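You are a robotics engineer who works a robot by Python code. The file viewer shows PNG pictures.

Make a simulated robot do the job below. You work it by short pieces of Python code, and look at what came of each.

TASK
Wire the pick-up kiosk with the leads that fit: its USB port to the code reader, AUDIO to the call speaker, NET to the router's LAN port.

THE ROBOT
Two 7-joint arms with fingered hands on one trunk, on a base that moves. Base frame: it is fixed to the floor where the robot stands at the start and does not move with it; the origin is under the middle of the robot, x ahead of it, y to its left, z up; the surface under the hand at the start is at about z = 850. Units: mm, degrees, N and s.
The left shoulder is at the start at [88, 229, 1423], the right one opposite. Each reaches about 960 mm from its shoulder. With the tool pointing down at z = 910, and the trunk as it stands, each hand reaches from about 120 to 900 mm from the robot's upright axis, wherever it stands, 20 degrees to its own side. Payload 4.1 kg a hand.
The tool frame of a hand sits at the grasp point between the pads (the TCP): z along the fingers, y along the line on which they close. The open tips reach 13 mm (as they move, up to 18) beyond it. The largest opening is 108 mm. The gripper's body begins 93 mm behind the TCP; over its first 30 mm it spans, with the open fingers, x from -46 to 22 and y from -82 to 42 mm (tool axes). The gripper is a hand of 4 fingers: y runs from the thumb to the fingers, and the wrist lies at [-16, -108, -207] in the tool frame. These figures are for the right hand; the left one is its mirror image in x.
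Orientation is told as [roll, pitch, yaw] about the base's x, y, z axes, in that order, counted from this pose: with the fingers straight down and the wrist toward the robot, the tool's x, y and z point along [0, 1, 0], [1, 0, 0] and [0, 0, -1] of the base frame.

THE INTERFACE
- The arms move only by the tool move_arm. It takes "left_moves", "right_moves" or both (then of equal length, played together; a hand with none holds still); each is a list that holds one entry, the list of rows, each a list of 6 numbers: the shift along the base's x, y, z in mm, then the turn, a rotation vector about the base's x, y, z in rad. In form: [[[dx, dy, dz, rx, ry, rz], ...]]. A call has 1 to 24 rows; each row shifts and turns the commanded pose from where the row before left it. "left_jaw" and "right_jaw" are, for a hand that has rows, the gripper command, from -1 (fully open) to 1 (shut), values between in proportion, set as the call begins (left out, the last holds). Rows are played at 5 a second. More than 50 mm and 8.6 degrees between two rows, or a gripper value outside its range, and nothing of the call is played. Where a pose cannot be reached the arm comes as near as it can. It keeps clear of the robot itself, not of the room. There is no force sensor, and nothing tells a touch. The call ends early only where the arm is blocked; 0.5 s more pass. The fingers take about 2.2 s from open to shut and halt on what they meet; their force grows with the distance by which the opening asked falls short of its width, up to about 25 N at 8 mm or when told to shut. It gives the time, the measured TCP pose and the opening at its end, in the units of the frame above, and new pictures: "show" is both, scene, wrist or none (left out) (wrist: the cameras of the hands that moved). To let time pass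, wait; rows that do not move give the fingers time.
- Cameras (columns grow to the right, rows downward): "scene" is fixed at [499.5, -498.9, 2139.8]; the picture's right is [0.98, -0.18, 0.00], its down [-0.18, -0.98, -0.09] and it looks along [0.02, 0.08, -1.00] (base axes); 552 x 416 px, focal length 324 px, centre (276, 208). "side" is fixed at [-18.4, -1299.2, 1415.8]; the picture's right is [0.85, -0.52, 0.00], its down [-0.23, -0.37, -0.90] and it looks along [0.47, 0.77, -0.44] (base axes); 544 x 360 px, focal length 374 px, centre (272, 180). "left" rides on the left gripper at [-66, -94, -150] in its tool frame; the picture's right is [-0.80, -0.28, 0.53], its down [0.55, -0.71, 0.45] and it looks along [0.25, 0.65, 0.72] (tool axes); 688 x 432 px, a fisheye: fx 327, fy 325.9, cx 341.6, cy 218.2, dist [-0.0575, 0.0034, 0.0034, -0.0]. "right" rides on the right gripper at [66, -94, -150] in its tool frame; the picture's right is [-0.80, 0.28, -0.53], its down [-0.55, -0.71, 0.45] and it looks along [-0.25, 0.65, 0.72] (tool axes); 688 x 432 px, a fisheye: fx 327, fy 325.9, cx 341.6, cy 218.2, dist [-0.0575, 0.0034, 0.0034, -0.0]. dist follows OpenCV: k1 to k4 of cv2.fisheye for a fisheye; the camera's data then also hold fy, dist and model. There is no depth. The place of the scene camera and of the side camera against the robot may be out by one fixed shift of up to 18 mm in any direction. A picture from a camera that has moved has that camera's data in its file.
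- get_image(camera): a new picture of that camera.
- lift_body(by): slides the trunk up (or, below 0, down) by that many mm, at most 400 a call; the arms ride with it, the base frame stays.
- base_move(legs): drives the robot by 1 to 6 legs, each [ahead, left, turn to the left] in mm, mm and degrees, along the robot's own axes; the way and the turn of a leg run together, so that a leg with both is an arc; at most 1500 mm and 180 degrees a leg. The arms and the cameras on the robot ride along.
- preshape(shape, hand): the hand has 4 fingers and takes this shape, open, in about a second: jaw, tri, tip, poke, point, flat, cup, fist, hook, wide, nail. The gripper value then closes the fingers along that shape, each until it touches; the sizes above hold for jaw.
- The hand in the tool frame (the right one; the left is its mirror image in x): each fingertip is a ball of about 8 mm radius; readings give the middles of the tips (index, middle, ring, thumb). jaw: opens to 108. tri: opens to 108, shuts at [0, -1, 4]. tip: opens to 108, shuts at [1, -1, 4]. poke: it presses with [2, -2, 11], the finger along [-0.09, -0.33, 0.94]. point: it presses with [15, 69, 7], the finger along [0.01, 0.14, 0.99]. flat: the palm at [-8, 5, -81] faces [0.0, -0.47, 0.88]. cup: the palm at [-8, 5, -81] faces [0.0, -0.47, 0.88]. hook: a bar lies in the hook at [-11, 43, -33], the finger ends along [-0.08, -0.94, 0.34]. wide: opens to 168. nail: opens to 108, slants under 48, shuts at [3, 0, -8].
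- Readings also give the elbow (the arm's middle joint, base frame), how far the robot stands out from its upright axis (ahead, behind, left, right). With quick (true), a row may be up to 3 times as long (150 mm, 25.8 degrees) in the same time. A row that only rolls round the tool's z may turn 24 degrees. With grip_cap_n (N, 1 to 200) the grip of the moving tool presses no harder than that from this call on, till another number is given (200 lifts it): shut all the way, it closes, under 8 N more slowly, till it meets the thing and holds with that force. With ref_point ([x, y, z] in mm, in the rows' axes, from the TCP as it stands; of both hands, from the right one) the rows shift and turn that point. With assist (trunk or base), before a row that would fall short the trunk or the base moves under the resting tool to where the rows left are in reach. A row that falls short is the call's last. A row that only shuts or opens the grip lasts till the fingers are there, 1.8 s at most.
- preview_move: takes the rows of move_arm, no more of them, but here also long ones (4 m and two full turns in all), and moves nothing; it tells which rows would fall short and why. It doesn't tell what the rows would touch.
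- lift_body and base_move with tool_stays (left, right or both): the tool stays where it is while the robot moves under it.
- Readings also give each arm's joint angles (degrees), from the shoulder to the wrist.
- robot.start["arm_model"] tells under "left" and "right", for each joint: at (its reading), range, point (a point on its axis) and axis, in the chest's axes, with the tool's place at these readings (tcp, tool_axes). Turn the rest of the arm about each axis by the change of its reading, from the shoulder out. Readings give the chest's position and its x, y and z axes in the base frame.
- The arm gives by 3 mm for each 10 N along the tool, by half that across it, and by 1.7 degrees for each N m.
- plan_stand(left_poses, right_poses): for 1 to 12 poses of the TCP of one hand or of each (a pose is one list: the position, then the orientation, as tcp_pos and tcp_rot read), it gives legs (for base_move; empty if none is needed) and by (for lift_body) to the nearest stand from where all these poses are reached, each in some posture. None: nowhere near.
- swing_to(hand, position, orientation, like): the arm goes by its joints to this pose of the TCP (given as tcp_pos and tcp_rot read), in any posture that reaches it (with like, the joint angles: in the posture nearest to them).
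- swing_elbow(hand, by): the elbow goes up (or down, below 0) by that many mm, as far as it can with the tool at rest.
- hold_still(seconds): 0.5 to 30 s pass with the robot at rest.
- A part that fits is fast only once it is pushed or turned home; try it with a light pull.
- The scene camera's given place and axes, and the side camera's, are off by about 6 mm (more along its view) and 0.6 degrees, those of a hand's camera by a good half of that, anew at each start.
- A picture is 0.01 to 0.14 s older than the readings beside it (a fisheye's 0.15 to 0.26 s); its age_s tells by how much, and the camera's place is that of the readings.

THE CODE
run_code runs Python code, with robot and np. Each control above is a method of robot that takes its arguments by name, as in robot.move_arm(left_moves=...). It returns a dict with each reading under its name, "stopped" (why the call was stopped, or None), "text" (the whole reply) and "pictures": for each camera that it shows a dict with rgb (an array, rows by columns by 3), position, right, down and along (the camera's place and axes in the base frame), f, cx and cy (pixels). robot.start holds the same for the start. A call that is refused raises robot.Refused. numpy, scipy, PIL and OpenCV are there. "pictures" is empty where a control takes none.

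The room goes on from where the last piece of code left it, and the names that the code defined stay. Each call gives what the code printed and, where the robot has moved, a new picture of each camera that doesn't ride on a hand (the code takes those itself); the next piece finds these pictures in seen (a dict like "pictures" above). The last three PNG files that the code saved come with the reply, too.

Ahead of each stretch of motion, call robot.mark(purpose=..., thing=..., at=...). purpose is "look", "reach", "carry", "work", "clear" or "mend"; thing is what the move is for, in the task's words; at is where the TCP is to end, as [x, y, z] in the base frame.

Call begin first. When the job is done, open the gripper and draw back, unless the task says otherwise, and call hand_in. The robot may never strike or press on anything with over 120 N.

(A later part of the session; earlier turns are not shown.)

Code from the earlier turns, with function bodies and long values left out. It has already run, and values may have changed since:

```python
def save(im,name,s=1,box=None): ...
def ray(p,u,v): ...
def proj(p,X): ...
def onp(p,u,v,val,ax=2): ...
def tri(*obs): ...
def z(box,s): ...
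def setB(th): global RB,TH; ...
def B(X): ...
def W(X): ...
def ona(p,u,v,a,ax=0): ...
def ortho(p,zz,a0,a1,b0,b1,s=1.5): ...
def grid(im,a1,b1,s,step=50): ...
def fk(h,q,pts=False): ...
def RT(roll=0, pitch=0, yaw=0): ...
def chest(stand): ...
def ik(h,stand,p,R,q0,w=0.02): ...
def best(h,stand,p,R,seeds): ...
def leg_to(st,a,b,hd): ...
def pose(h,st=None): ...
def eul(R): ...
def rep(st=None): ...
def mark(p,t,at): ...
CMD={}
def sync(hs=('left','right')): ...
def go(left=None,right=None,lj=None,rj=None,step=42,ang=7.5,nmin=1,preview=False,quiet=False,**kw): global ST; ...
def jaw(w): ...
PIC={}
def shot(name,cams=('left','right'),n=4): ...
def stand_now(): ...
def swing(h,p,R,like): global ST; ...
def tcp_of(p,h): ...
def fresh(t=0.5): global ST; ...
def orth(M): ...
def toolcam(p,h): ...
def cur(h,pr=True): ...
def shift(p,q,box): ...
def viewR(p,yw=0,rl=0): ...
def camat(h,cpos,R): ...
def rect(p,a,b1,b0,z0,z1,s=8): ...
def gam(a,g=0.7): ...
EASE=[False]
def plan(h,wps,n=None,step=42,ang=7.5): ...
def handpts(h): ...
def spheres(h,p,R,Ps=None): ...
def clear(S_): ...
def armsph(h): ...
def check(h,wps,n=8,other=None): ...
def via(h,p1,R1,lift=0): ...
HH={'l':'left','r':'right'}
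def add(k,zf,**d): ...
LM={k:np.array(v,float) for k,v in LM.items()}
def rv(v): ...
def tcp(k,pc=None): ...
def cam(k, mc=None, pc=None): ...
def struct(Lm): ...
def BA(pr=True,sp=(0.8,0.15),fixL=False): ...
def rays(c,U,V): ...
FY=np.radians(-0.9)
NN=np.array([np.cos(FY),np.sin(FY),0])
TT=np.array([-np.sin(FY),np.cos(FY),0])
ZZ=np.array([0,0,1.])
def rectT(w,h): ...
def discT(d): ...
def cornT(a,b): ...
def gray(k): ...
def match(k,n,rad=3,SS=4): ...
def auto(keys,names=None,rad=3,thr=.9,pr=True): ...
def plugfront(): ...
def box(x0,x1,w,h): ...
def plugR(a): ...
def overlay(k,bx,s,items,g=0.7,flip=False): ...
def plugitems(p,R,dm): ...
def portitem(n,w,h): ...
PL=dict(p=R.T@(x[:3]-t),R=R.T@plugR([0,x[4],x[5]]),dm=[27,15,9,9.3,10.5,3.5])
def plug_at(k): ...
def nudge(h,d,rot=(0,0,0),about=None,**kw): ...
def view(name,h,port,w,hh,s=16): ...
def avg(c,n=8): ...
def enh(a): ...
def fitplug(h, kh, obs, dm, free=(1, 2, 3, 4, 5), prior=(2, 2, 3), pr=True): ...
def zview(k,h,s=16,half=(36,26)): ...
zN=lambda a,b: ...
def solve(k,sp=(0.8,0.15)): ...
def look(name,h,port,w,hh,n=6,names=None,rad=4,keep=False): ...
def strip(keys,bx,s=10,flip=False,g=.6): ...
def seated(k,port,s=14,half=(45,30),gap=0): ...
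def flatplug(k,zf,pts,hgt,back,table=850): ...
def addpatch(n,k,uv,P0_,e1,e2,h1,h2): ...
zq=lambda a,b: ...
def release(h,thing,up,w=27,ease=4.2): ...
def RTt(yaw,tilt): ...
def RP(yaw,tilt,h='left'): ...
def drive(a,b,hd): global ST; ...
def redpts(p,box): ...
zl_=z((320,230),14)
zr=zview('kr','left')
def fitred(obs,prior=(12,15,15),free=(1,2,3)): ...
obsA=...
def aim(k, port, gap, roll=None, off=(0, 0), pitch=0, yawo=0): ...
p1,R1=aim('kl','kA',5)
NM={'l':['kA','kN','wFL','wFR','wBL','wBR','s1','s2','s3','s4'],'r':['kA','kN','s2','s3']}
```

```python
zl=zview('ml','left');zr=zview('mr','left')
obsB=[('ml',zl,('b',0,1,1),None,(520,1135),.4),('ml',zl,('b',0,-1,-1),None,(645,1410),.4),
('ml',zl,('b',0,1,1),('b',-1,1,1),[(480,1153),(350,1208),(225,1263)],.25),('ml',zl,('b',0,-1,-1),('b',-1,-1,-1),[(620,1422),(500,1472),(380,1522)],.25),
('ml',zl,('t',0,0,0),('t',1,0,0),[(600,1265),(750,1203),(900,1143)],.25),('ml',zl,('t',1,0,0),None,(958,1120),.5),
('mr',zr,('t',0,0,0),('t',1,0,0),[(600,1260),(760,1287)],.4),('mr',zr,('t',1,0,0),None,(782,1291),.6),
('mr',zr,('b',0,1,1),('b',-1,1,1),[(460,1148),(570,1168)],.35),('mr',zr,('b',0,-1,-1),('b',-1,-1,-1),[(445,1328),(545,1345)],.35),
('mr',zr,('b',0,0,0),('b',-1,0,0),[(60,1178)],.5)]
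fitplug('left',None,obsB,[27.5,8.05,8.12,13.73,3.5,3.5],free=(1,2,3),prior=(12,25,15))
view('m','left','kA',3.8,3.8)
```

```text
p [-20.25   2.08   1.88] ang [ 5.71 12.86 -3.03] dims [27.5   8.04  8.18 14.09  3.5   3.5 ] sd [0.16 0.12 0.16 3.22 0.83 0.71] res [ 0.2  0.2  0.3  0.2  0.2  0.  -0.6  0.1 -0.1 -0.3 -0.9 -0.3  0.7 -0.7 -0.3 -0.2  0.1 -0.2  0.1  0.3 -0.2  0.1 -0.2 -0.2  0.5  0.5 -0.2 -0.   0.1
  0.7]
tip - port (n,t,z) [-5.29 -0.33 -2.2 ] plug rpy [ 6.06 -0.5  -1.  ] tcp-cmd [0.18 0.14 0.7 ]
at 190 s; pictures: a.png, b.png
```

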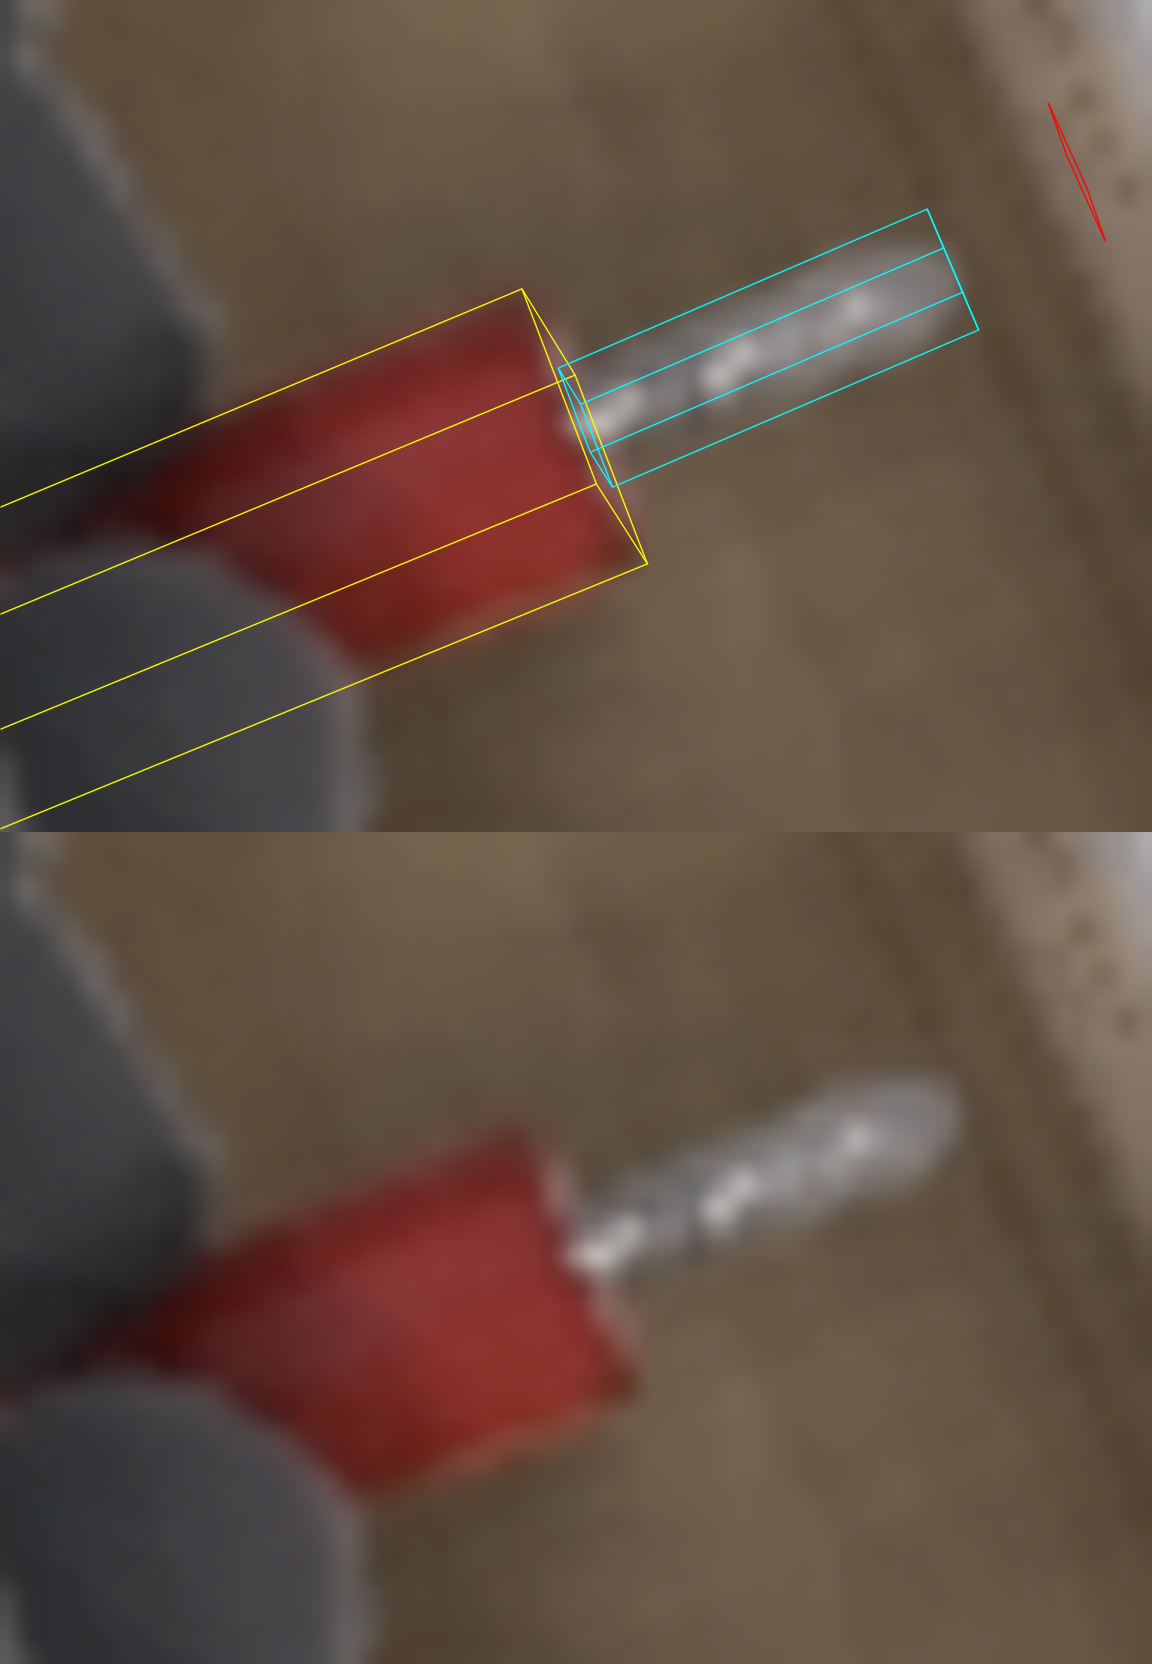

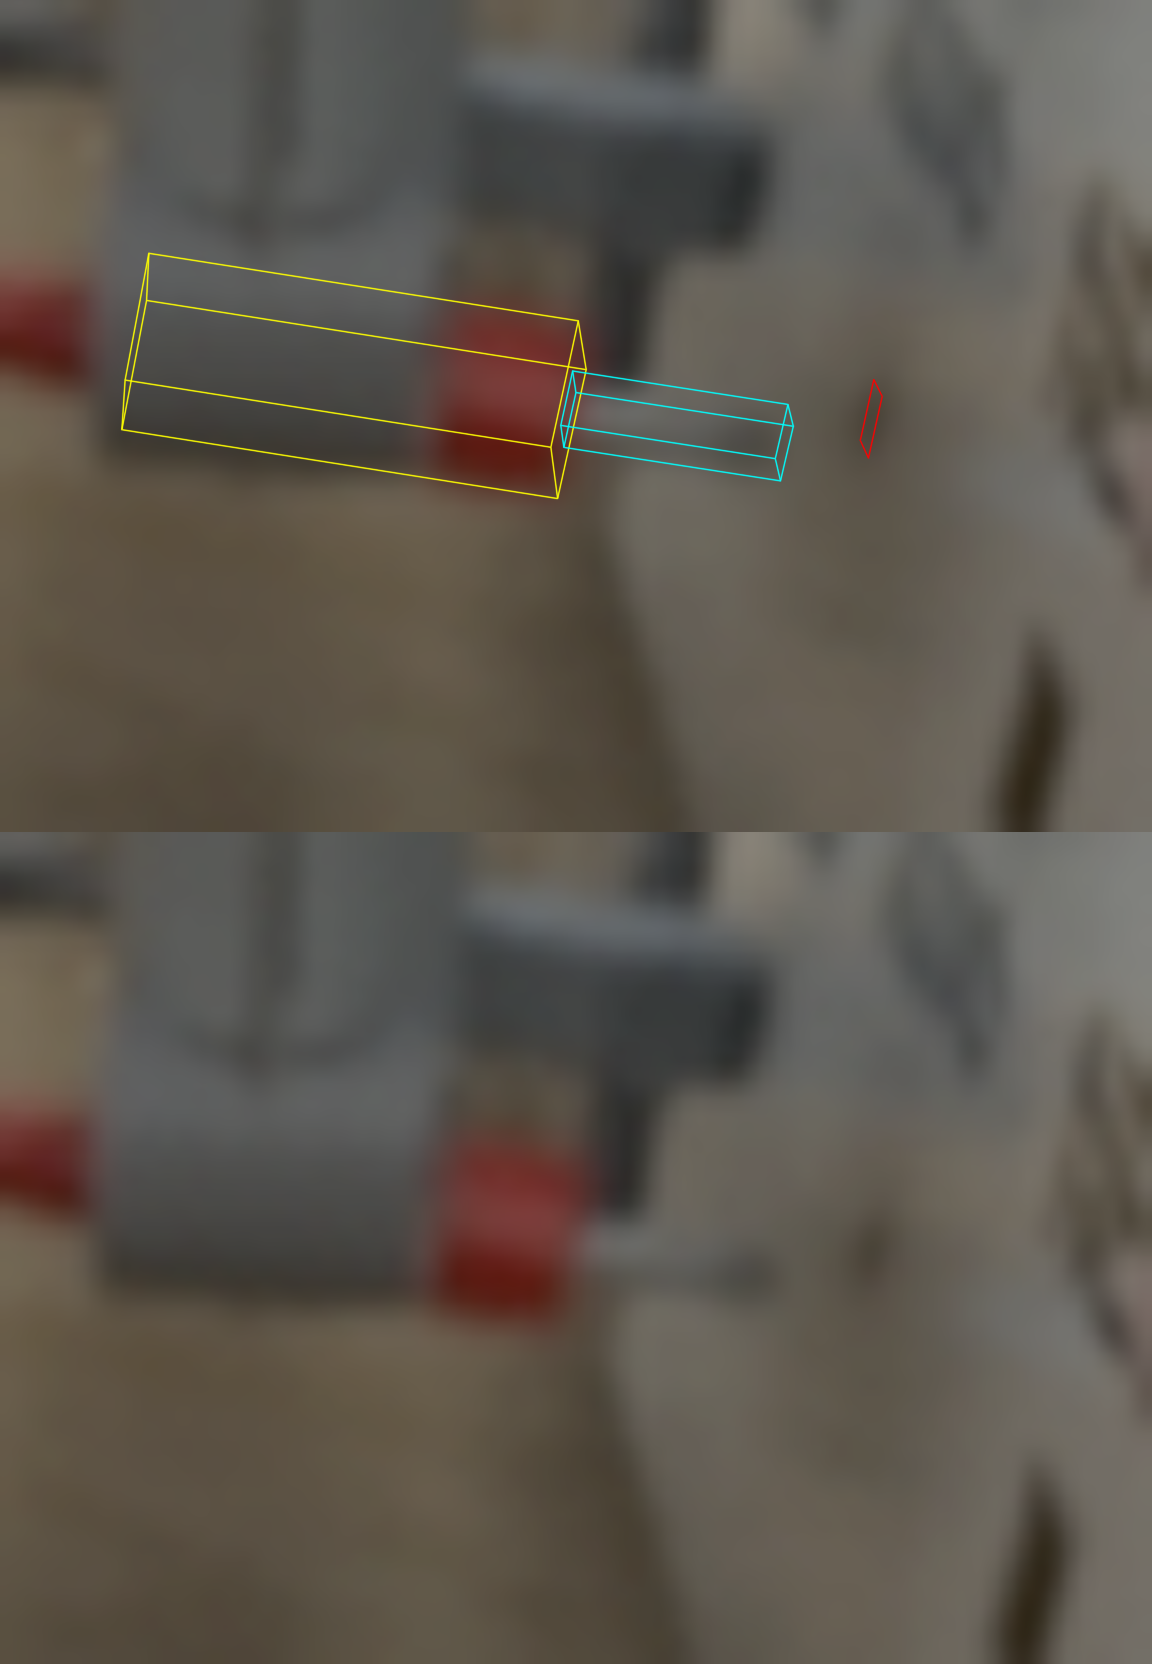

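```python
mark('work','kiosk AUDIO port',CMD['left'][0]+NN*22)
EASE[0]=False
nudge('left',NN*4+TT*.33+ZZ*2.2,nmin=2)
look('n','left','kA',3.8,3.8,names=NM)
```

```text
left [ 712.94 -514.09  886.3 ] [-13.4   0.3  92.1] dev [0.35 0.97 1.14] [-0.2   0.23  0.2 ] w 3.6 q [ 54.9  38.6 -87.3  85.9  43.3 -95.1 170.7]
nl [('wFL', np.float64(0.99), [0.8, -1.9]), ('wFR', np.float64(0.99), [1.4, -1.8]), ('wBL', np.float64(0.97), [0.7, -1.5]), ('s1', np.float64(0.98), [1.7, -2.4]), ('s2', np.float64(0.98), [1.6, -2.8]), ('s3', np.float64(0.97), [1.9, -2.8])]
nr [('kA', np.float64(0.93), [3.2, 0.6]), ('kN', np.float64(0.98), [-1.4, 0.5])]
tip - port (n,t,z) [-1.61  0.19 -0.12] plug rpy [ 6.12 -0.63 -1.04] tcp-cmd [-0.13  0.37  0.49]
at 191 s; pictures: scene, side, a.png, b.png
```

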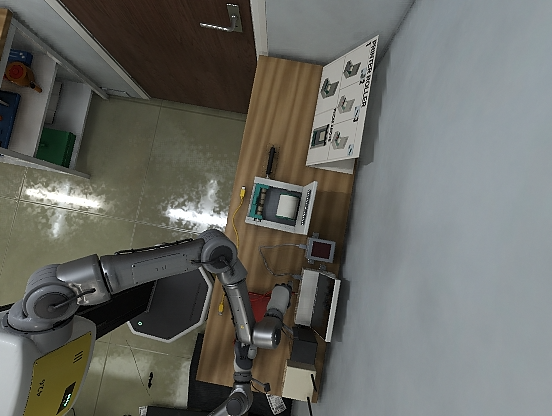

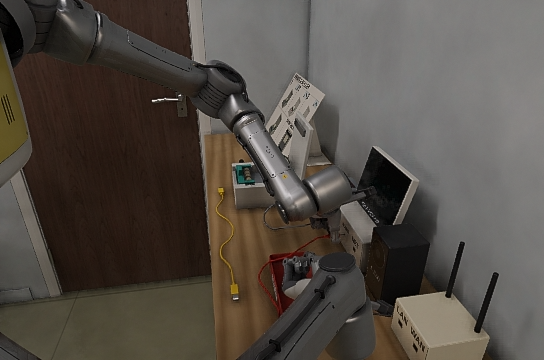

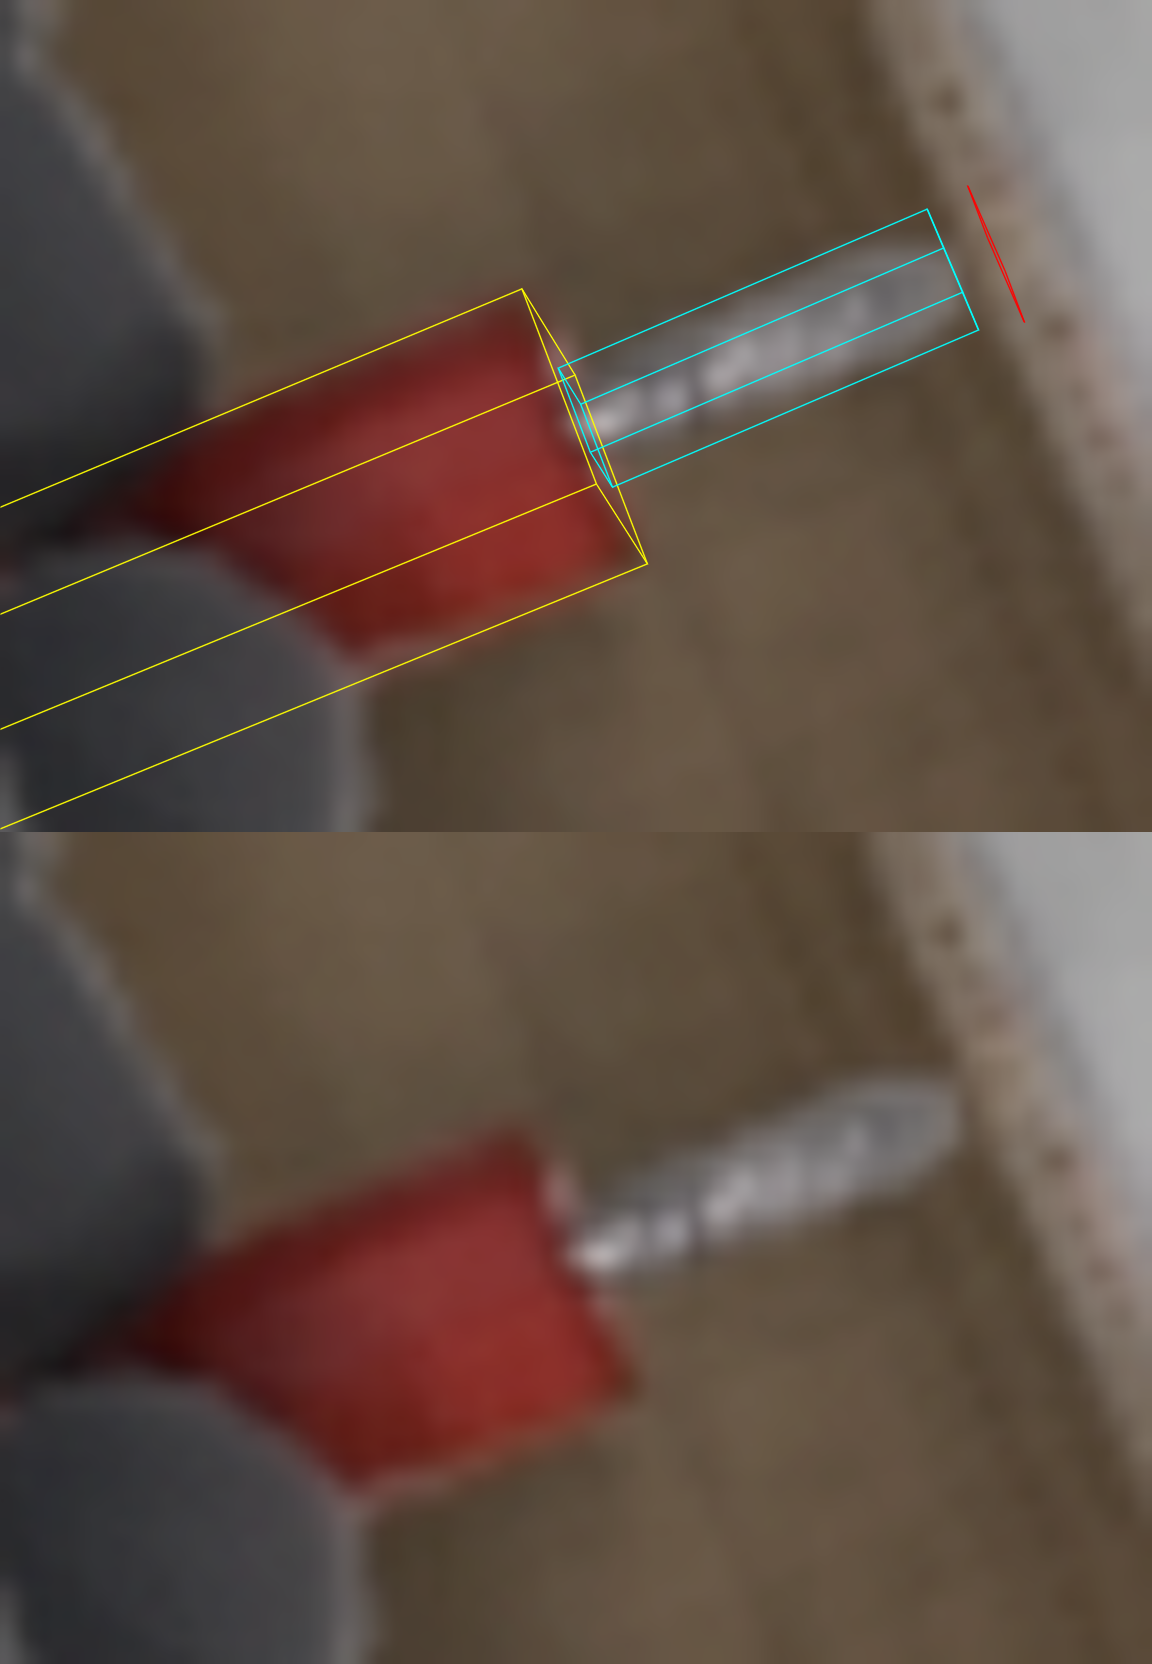

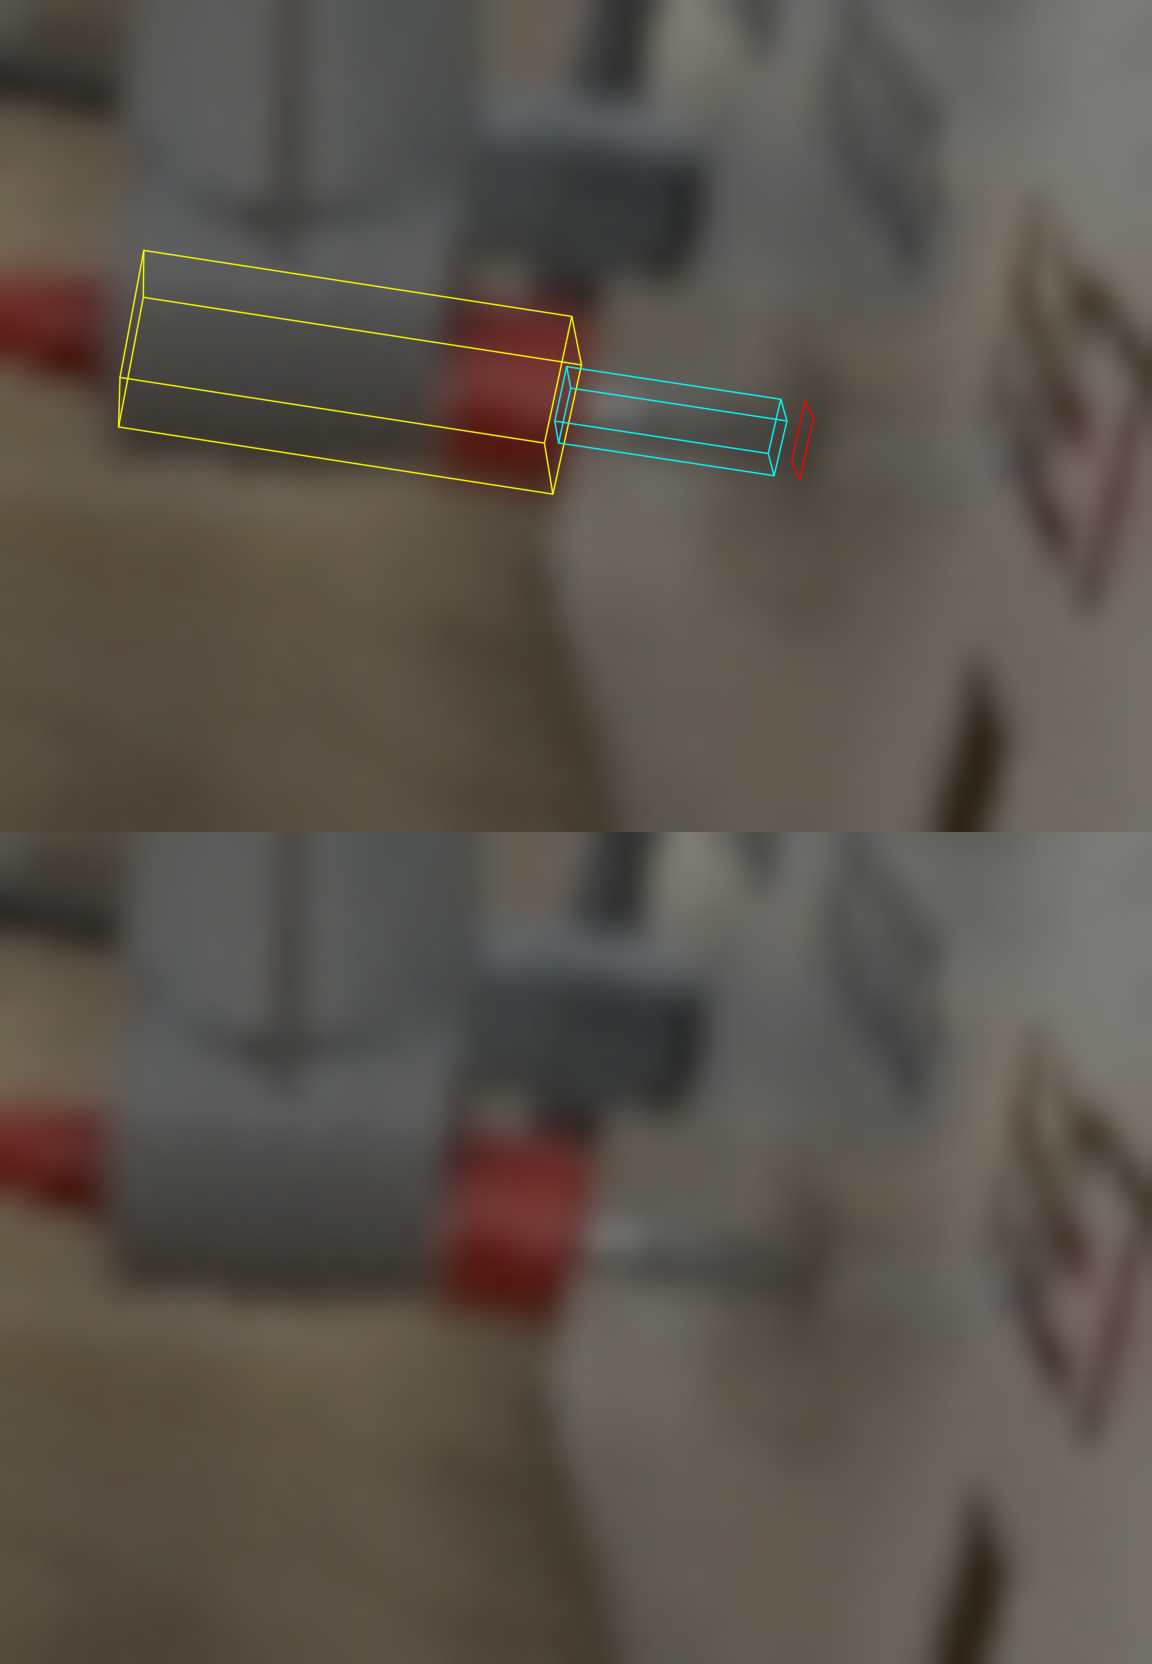

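```python
NM['r']=['kN'];NM['l']=['wFL','wFR','wBL','wBR','s1','s2','s3','s4']
nudge('left',NN*6-TT*.1+ZZ*.1,nmin=3)
look('o','left','kA',3.8,3.8,names=NM)
```

```text
left [ 718.84 -515.64  886.1 ] [-13.5   0.3  92.2] dev [ 0.25 -0.39  0.84] [-0.2   0.13  0.3 ] w 3.6 q [ 55.2  38.  -87.1  84.6  43.5 -94.7 170.1]
ol [('wFL', np.float64(0.99), [-1.0, -0.7]), ('wFR', np.float64(0.99), [-0.8, -0.6]), ('wBL', np.float64(0.97), [-1.1, -0.5]), ('s1', np.float64(0.96), [-1.8, -1.2]), ('s2', np.float64(0.97), [-2.1, -1.6]), ('s3', np.float64(0.97), [-2.1, -1.8])]
or [('kN', np.float64(0.98), [-1.6, 0.5])]
tip - port (n,t,z) [ 4.31 -0.5   0.41] plug rpy [ 6.16 -0.64 -0.94] tcp-cmd [-0.22 -0.28  0.91]
at 192 s; pictures: scene, side, a.png, b.png
```

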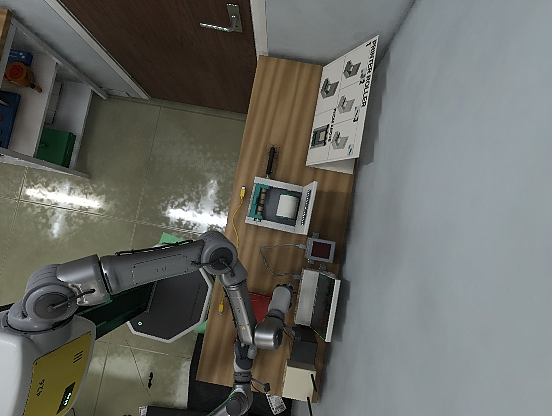

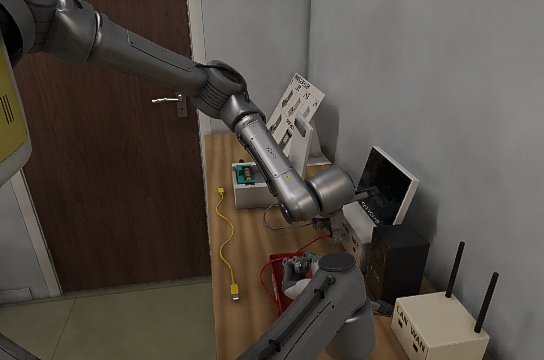

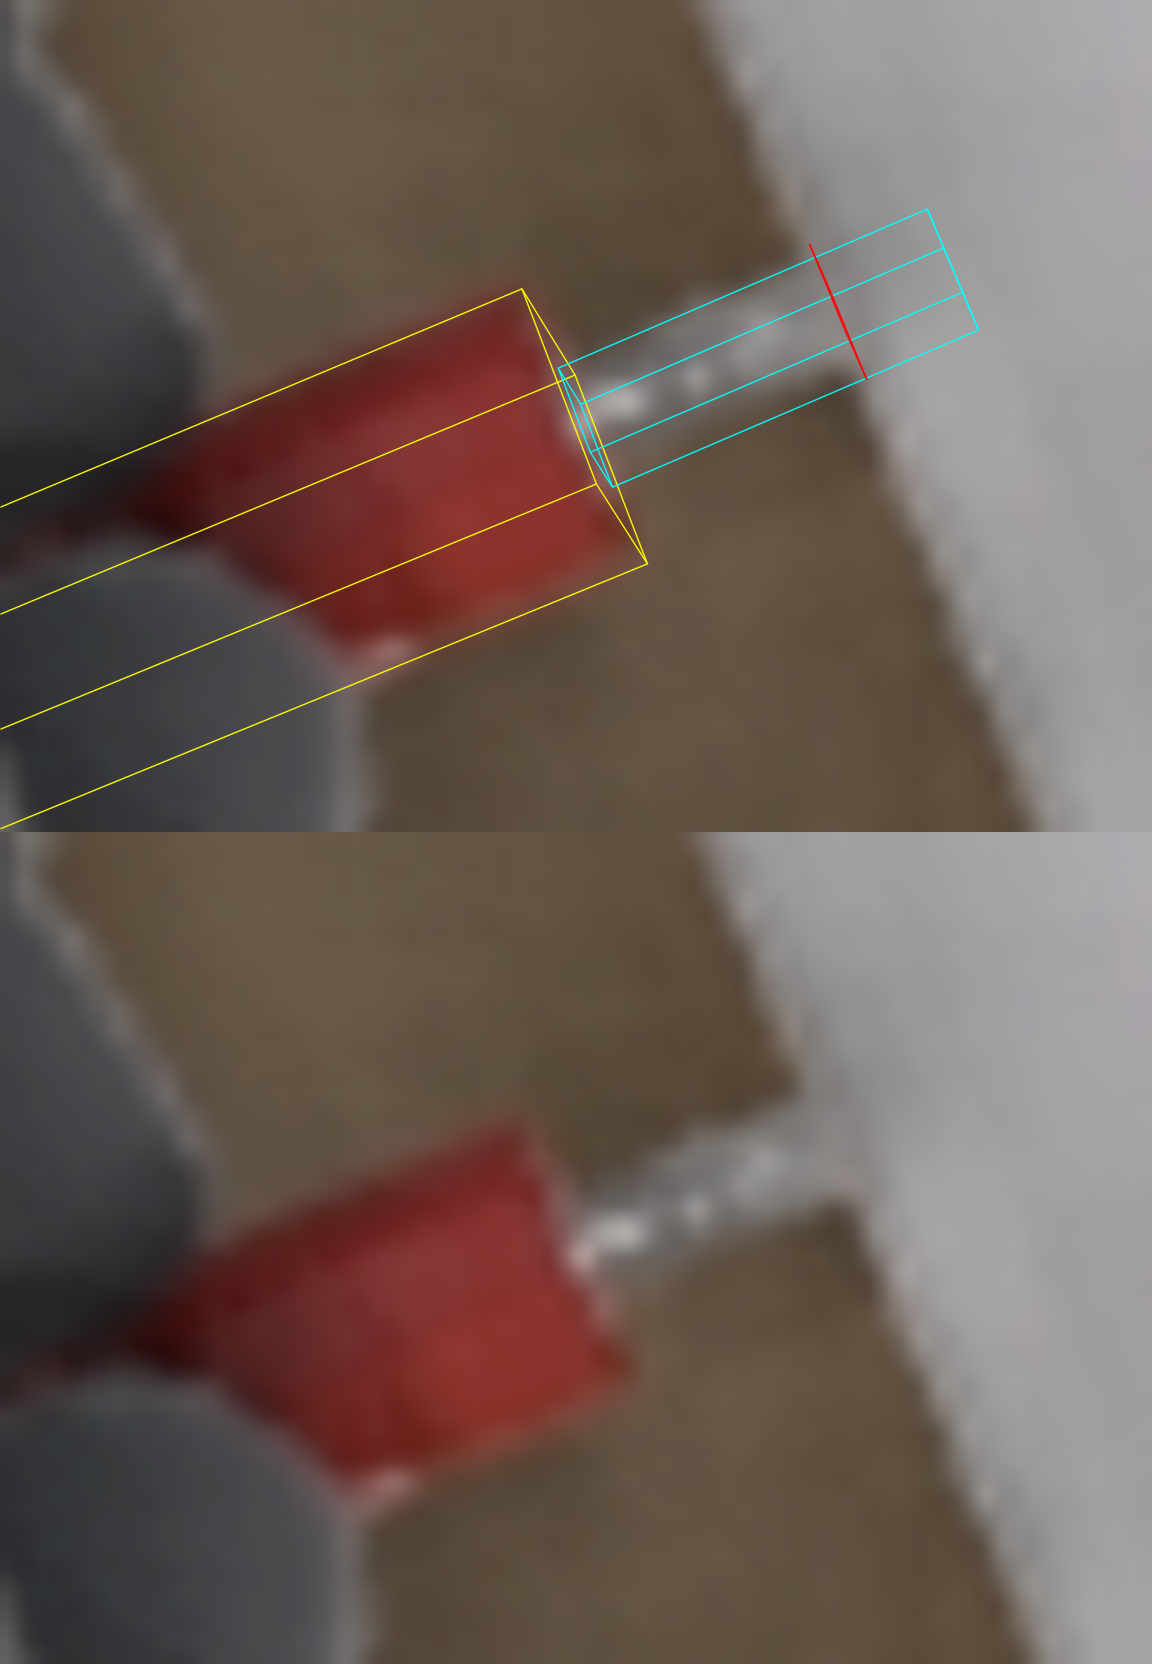

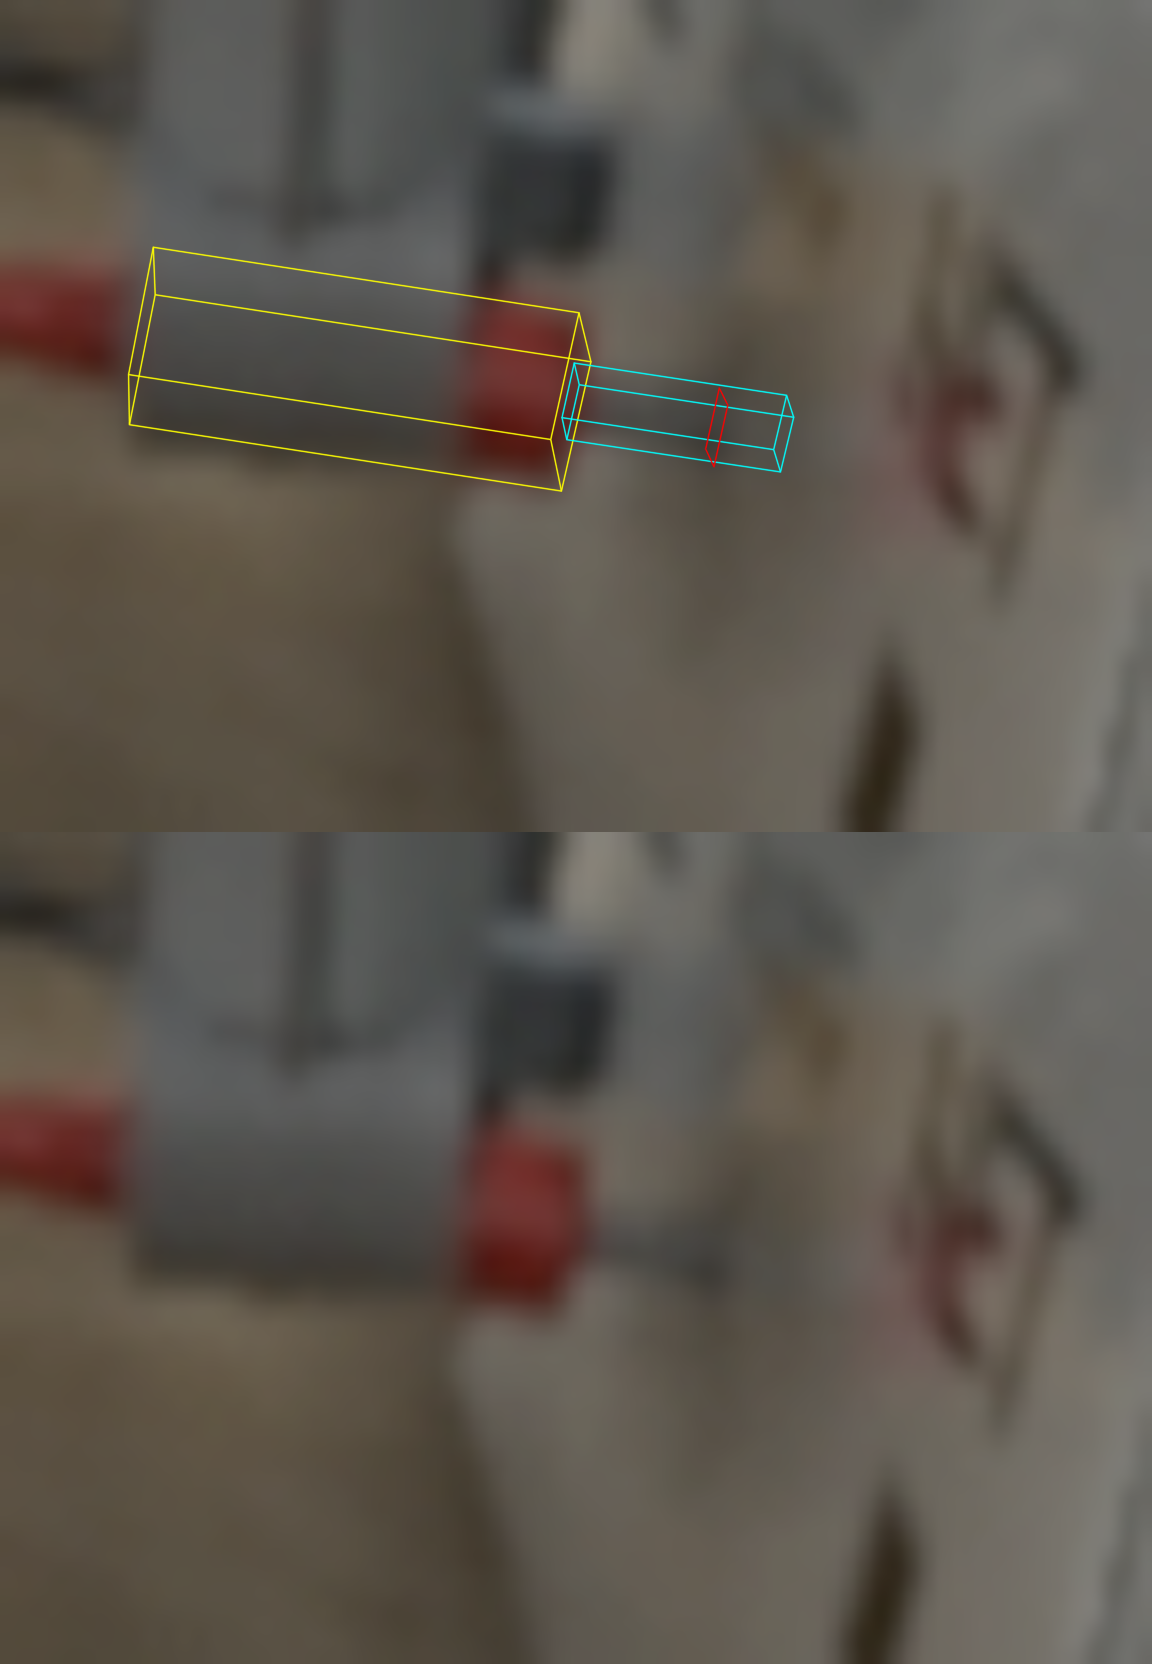

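```python
nudge('left',NN*13.8+TT*.3-ZZ*.2,nmin=6)
look('p','left','kA',3.8,3.8,names=NM)
```

```text
left [ 729.15 -515.55  886.7 ] [-13.4   0.3  92.1] dev [-3.24 -0.39  1.64] [-0.2   0.23  0.2 ] w 3.6 q [ 55.6  36.9 -86.9  81.4  43.8 -93.5 168.3]
pl [('wFL', np.float64(0.98), [0.8, -0.1]), ('wFR', np.float64(0.99), [1.2, 0.1]), ('wBL', np.float64(0.97), [0.6, 0.3]), ('s1', np.float64(0.95), [0.6, -0.3]), ('s2', np.float64(0.96), [0.3, -0.8]), ('s3', np.float64(0.95), [0.3, -0.9])]
pr [('kN', np.float64(0.98), [0.5, 0.3])]
tip - port (n,t,z) [15.33  0.    0.32] plug rpy [ 6.17 -0.62 -0.96] tcp-cmd [-3.   -0.02  1.03]
at 194 s; pictures: scene, side, a.png, b.png
```

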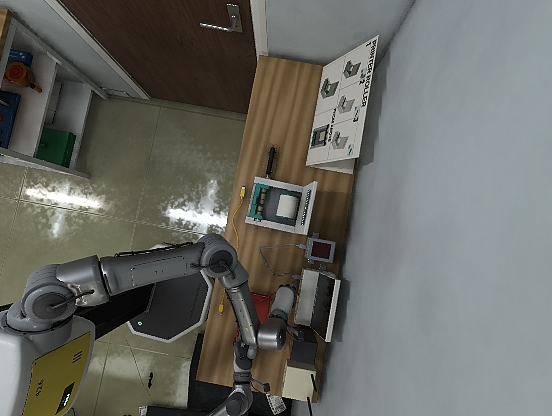

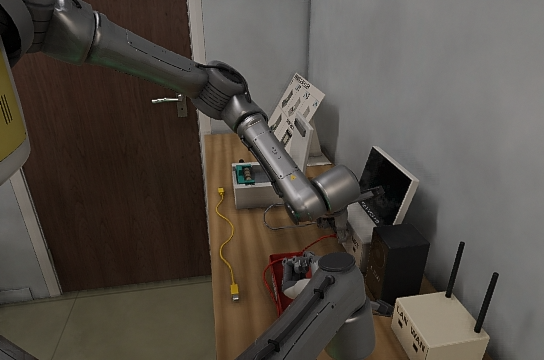

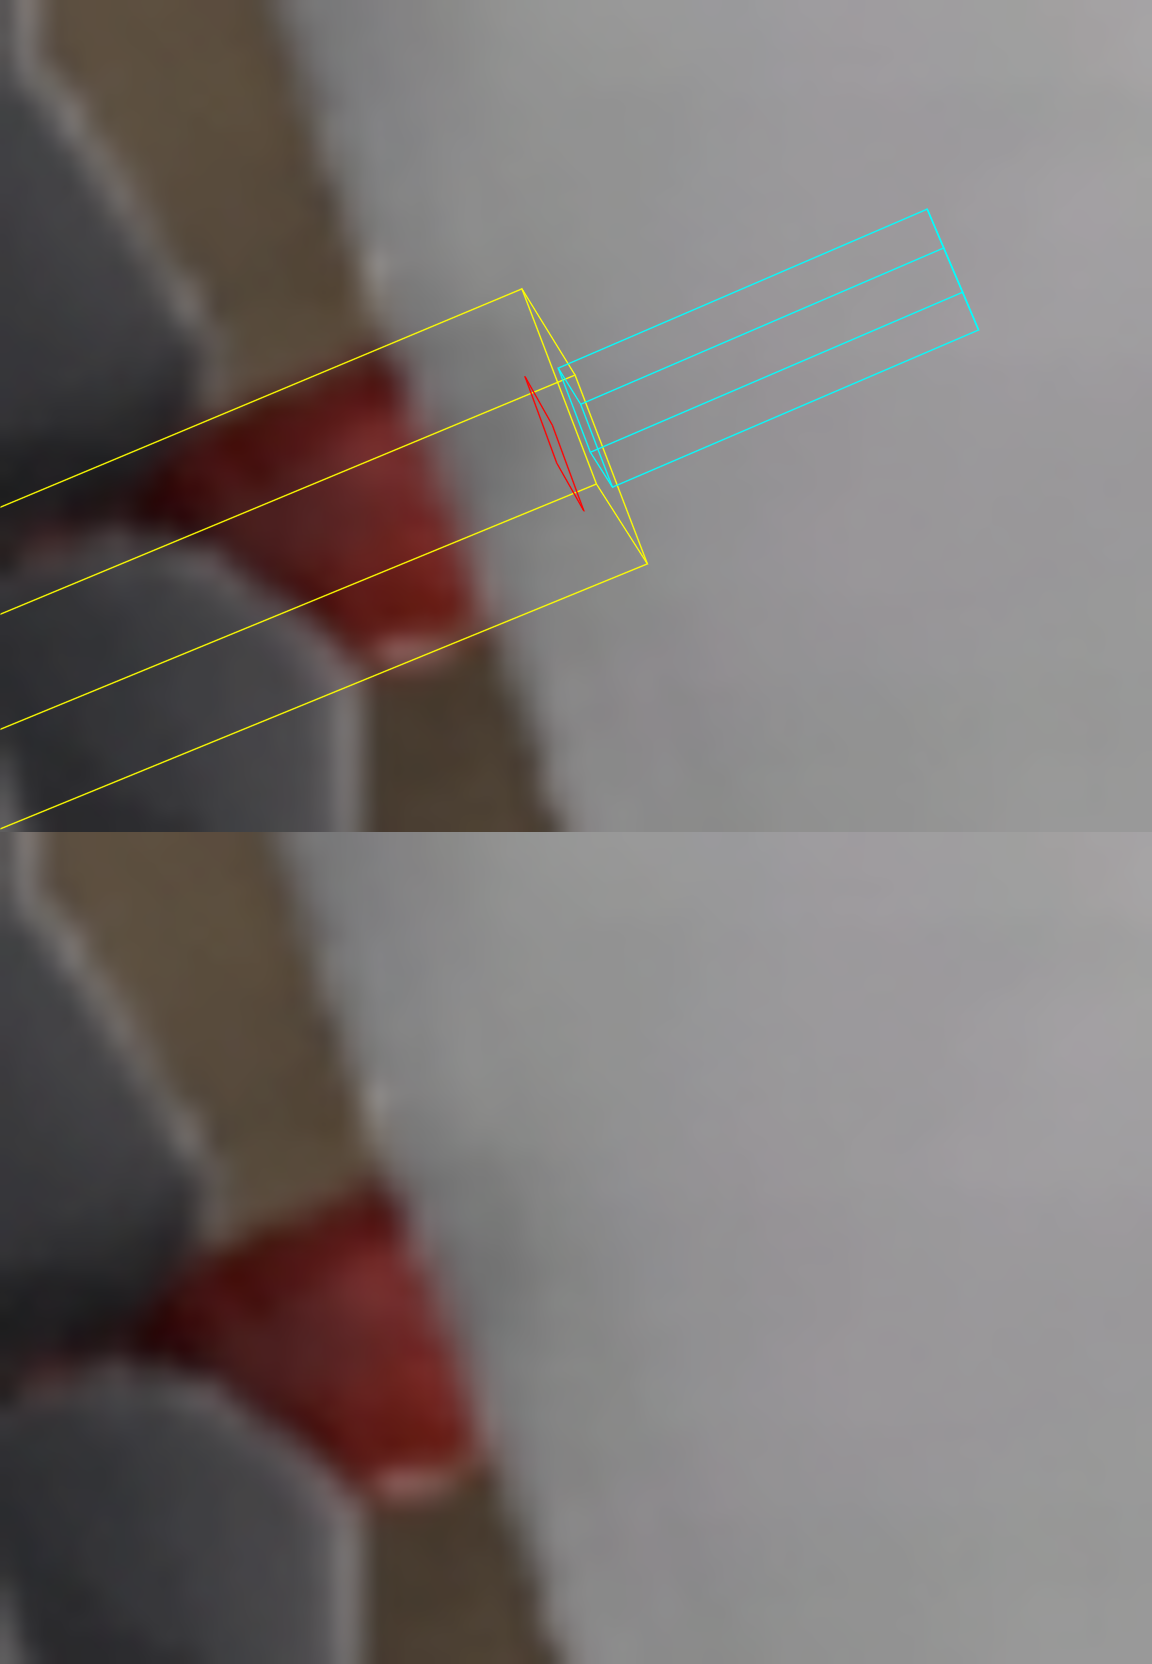

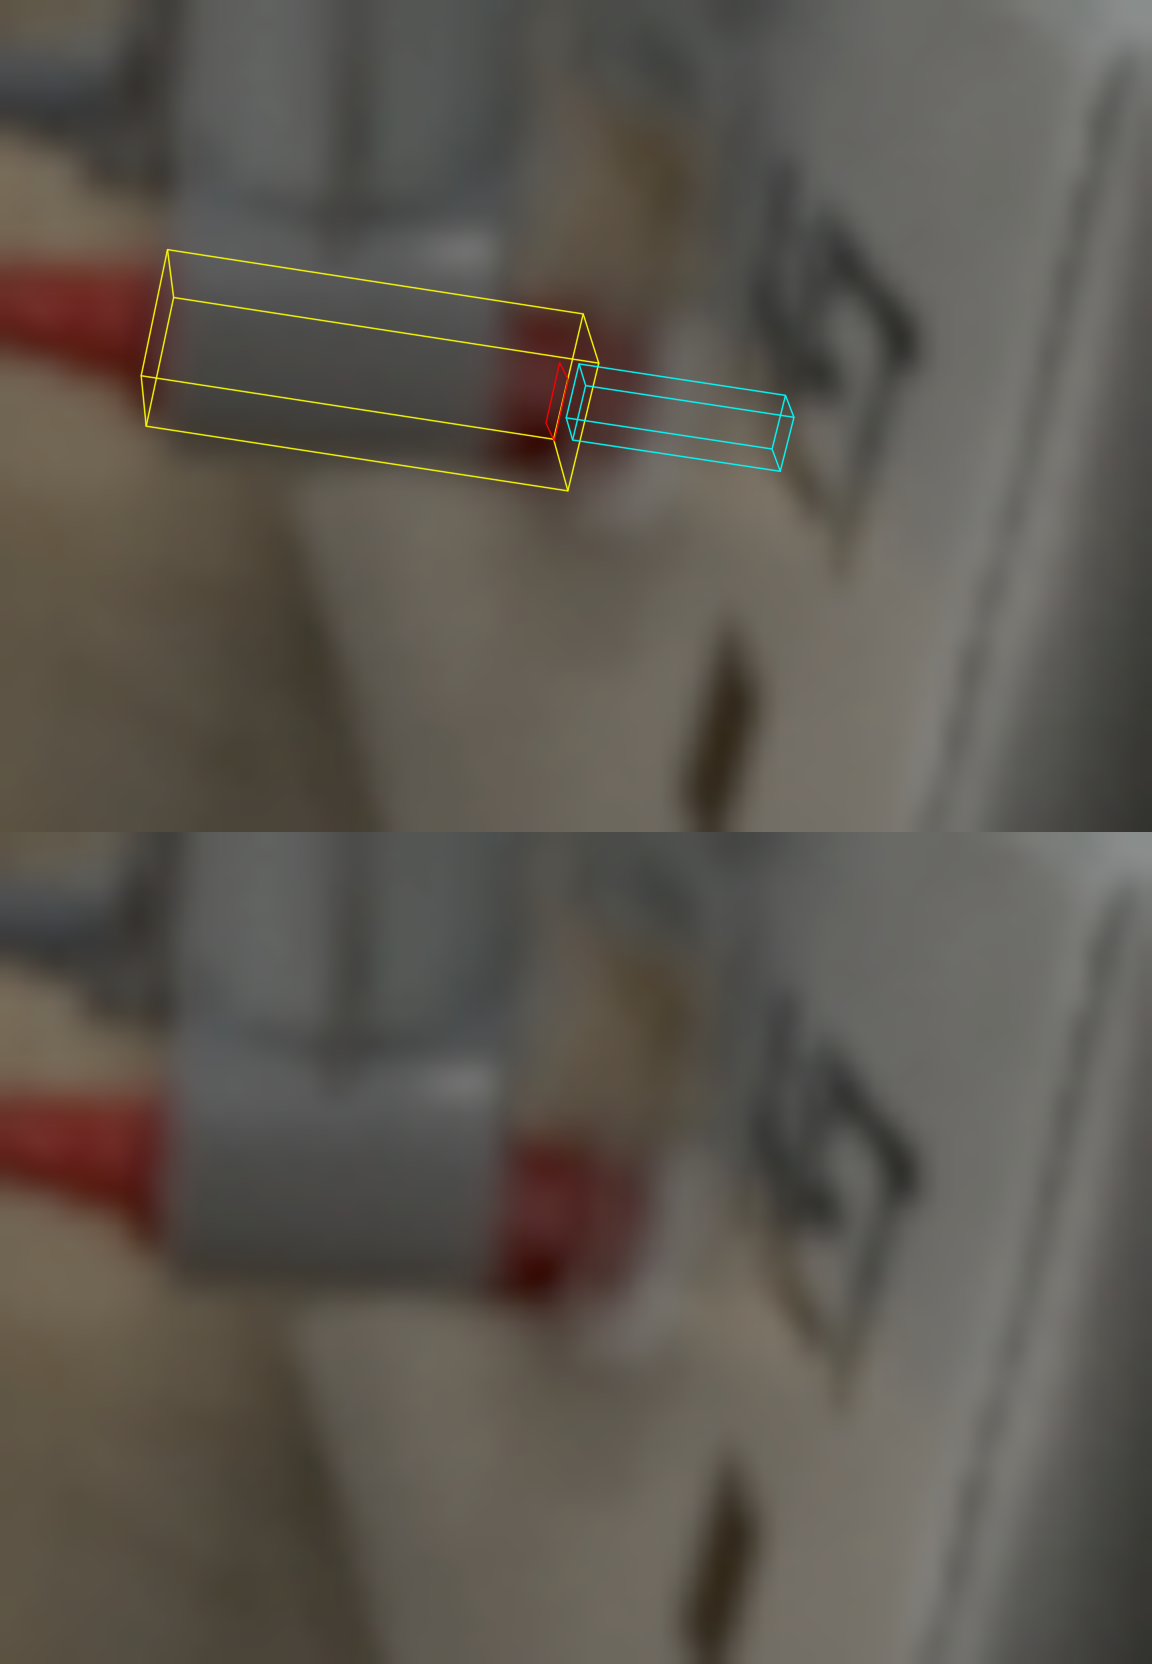

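```python
release('left','kiosk AUDIO plug',[((690,-528,965),RP(76,6))],w=22,ease=3.2)
shot('q',n=6)
for k in ['ql','qr']:
    auto([k],{'l':['kN','wFL','wFR','wBL','wBR','s1','s2','s3','s4'],'r':['kN','s2','s3']}[k[-1]],4);solve(k)
save(seated('ql','kA',s=12),'a.png');save(seated('qr','kA',s=12),'b.png')
save(np.vstack([gam(PIC['ql']['rgb'],.8),gam(PIC['qr']['rgb'],.8)[::-1,::-1]]),'c.png',1.5)
```

```text
left [ 689.91 -527.94  965.7 ] [-5.9  0.  76.1] dev [-0.09  0.06  0.7 ] [0.02 0.1  0.1 ] w 23.6 q [  59.8   46.7  -86.   102.8   46.5 -100.2  157.5]
ql [('kN', np.float64(0.99), [-1.9, -2.3]), ('wFL', np.float64(0.99), [-0.8, -0.5]), ('wFR', np.float64(0.99), [-0.7, -0.6]), ('wBL', np.float64(0.98), [-0.8, -0.1]), ('wBR', np.float64(0.91), [-1.2, -0.2]), ('s1', np.float64(0.97), [-1.5, -0.7]), ('s2', np.float64(0.97), [-1.8, -1.0]), ('s3', np.float64(0.98), [-1.9, -1.1])]
qr [('kN', np.float64(0.98), [-0.9, -1.3])]
at 199 s; pictures: scene, side, a.png, b.png, c.png
```

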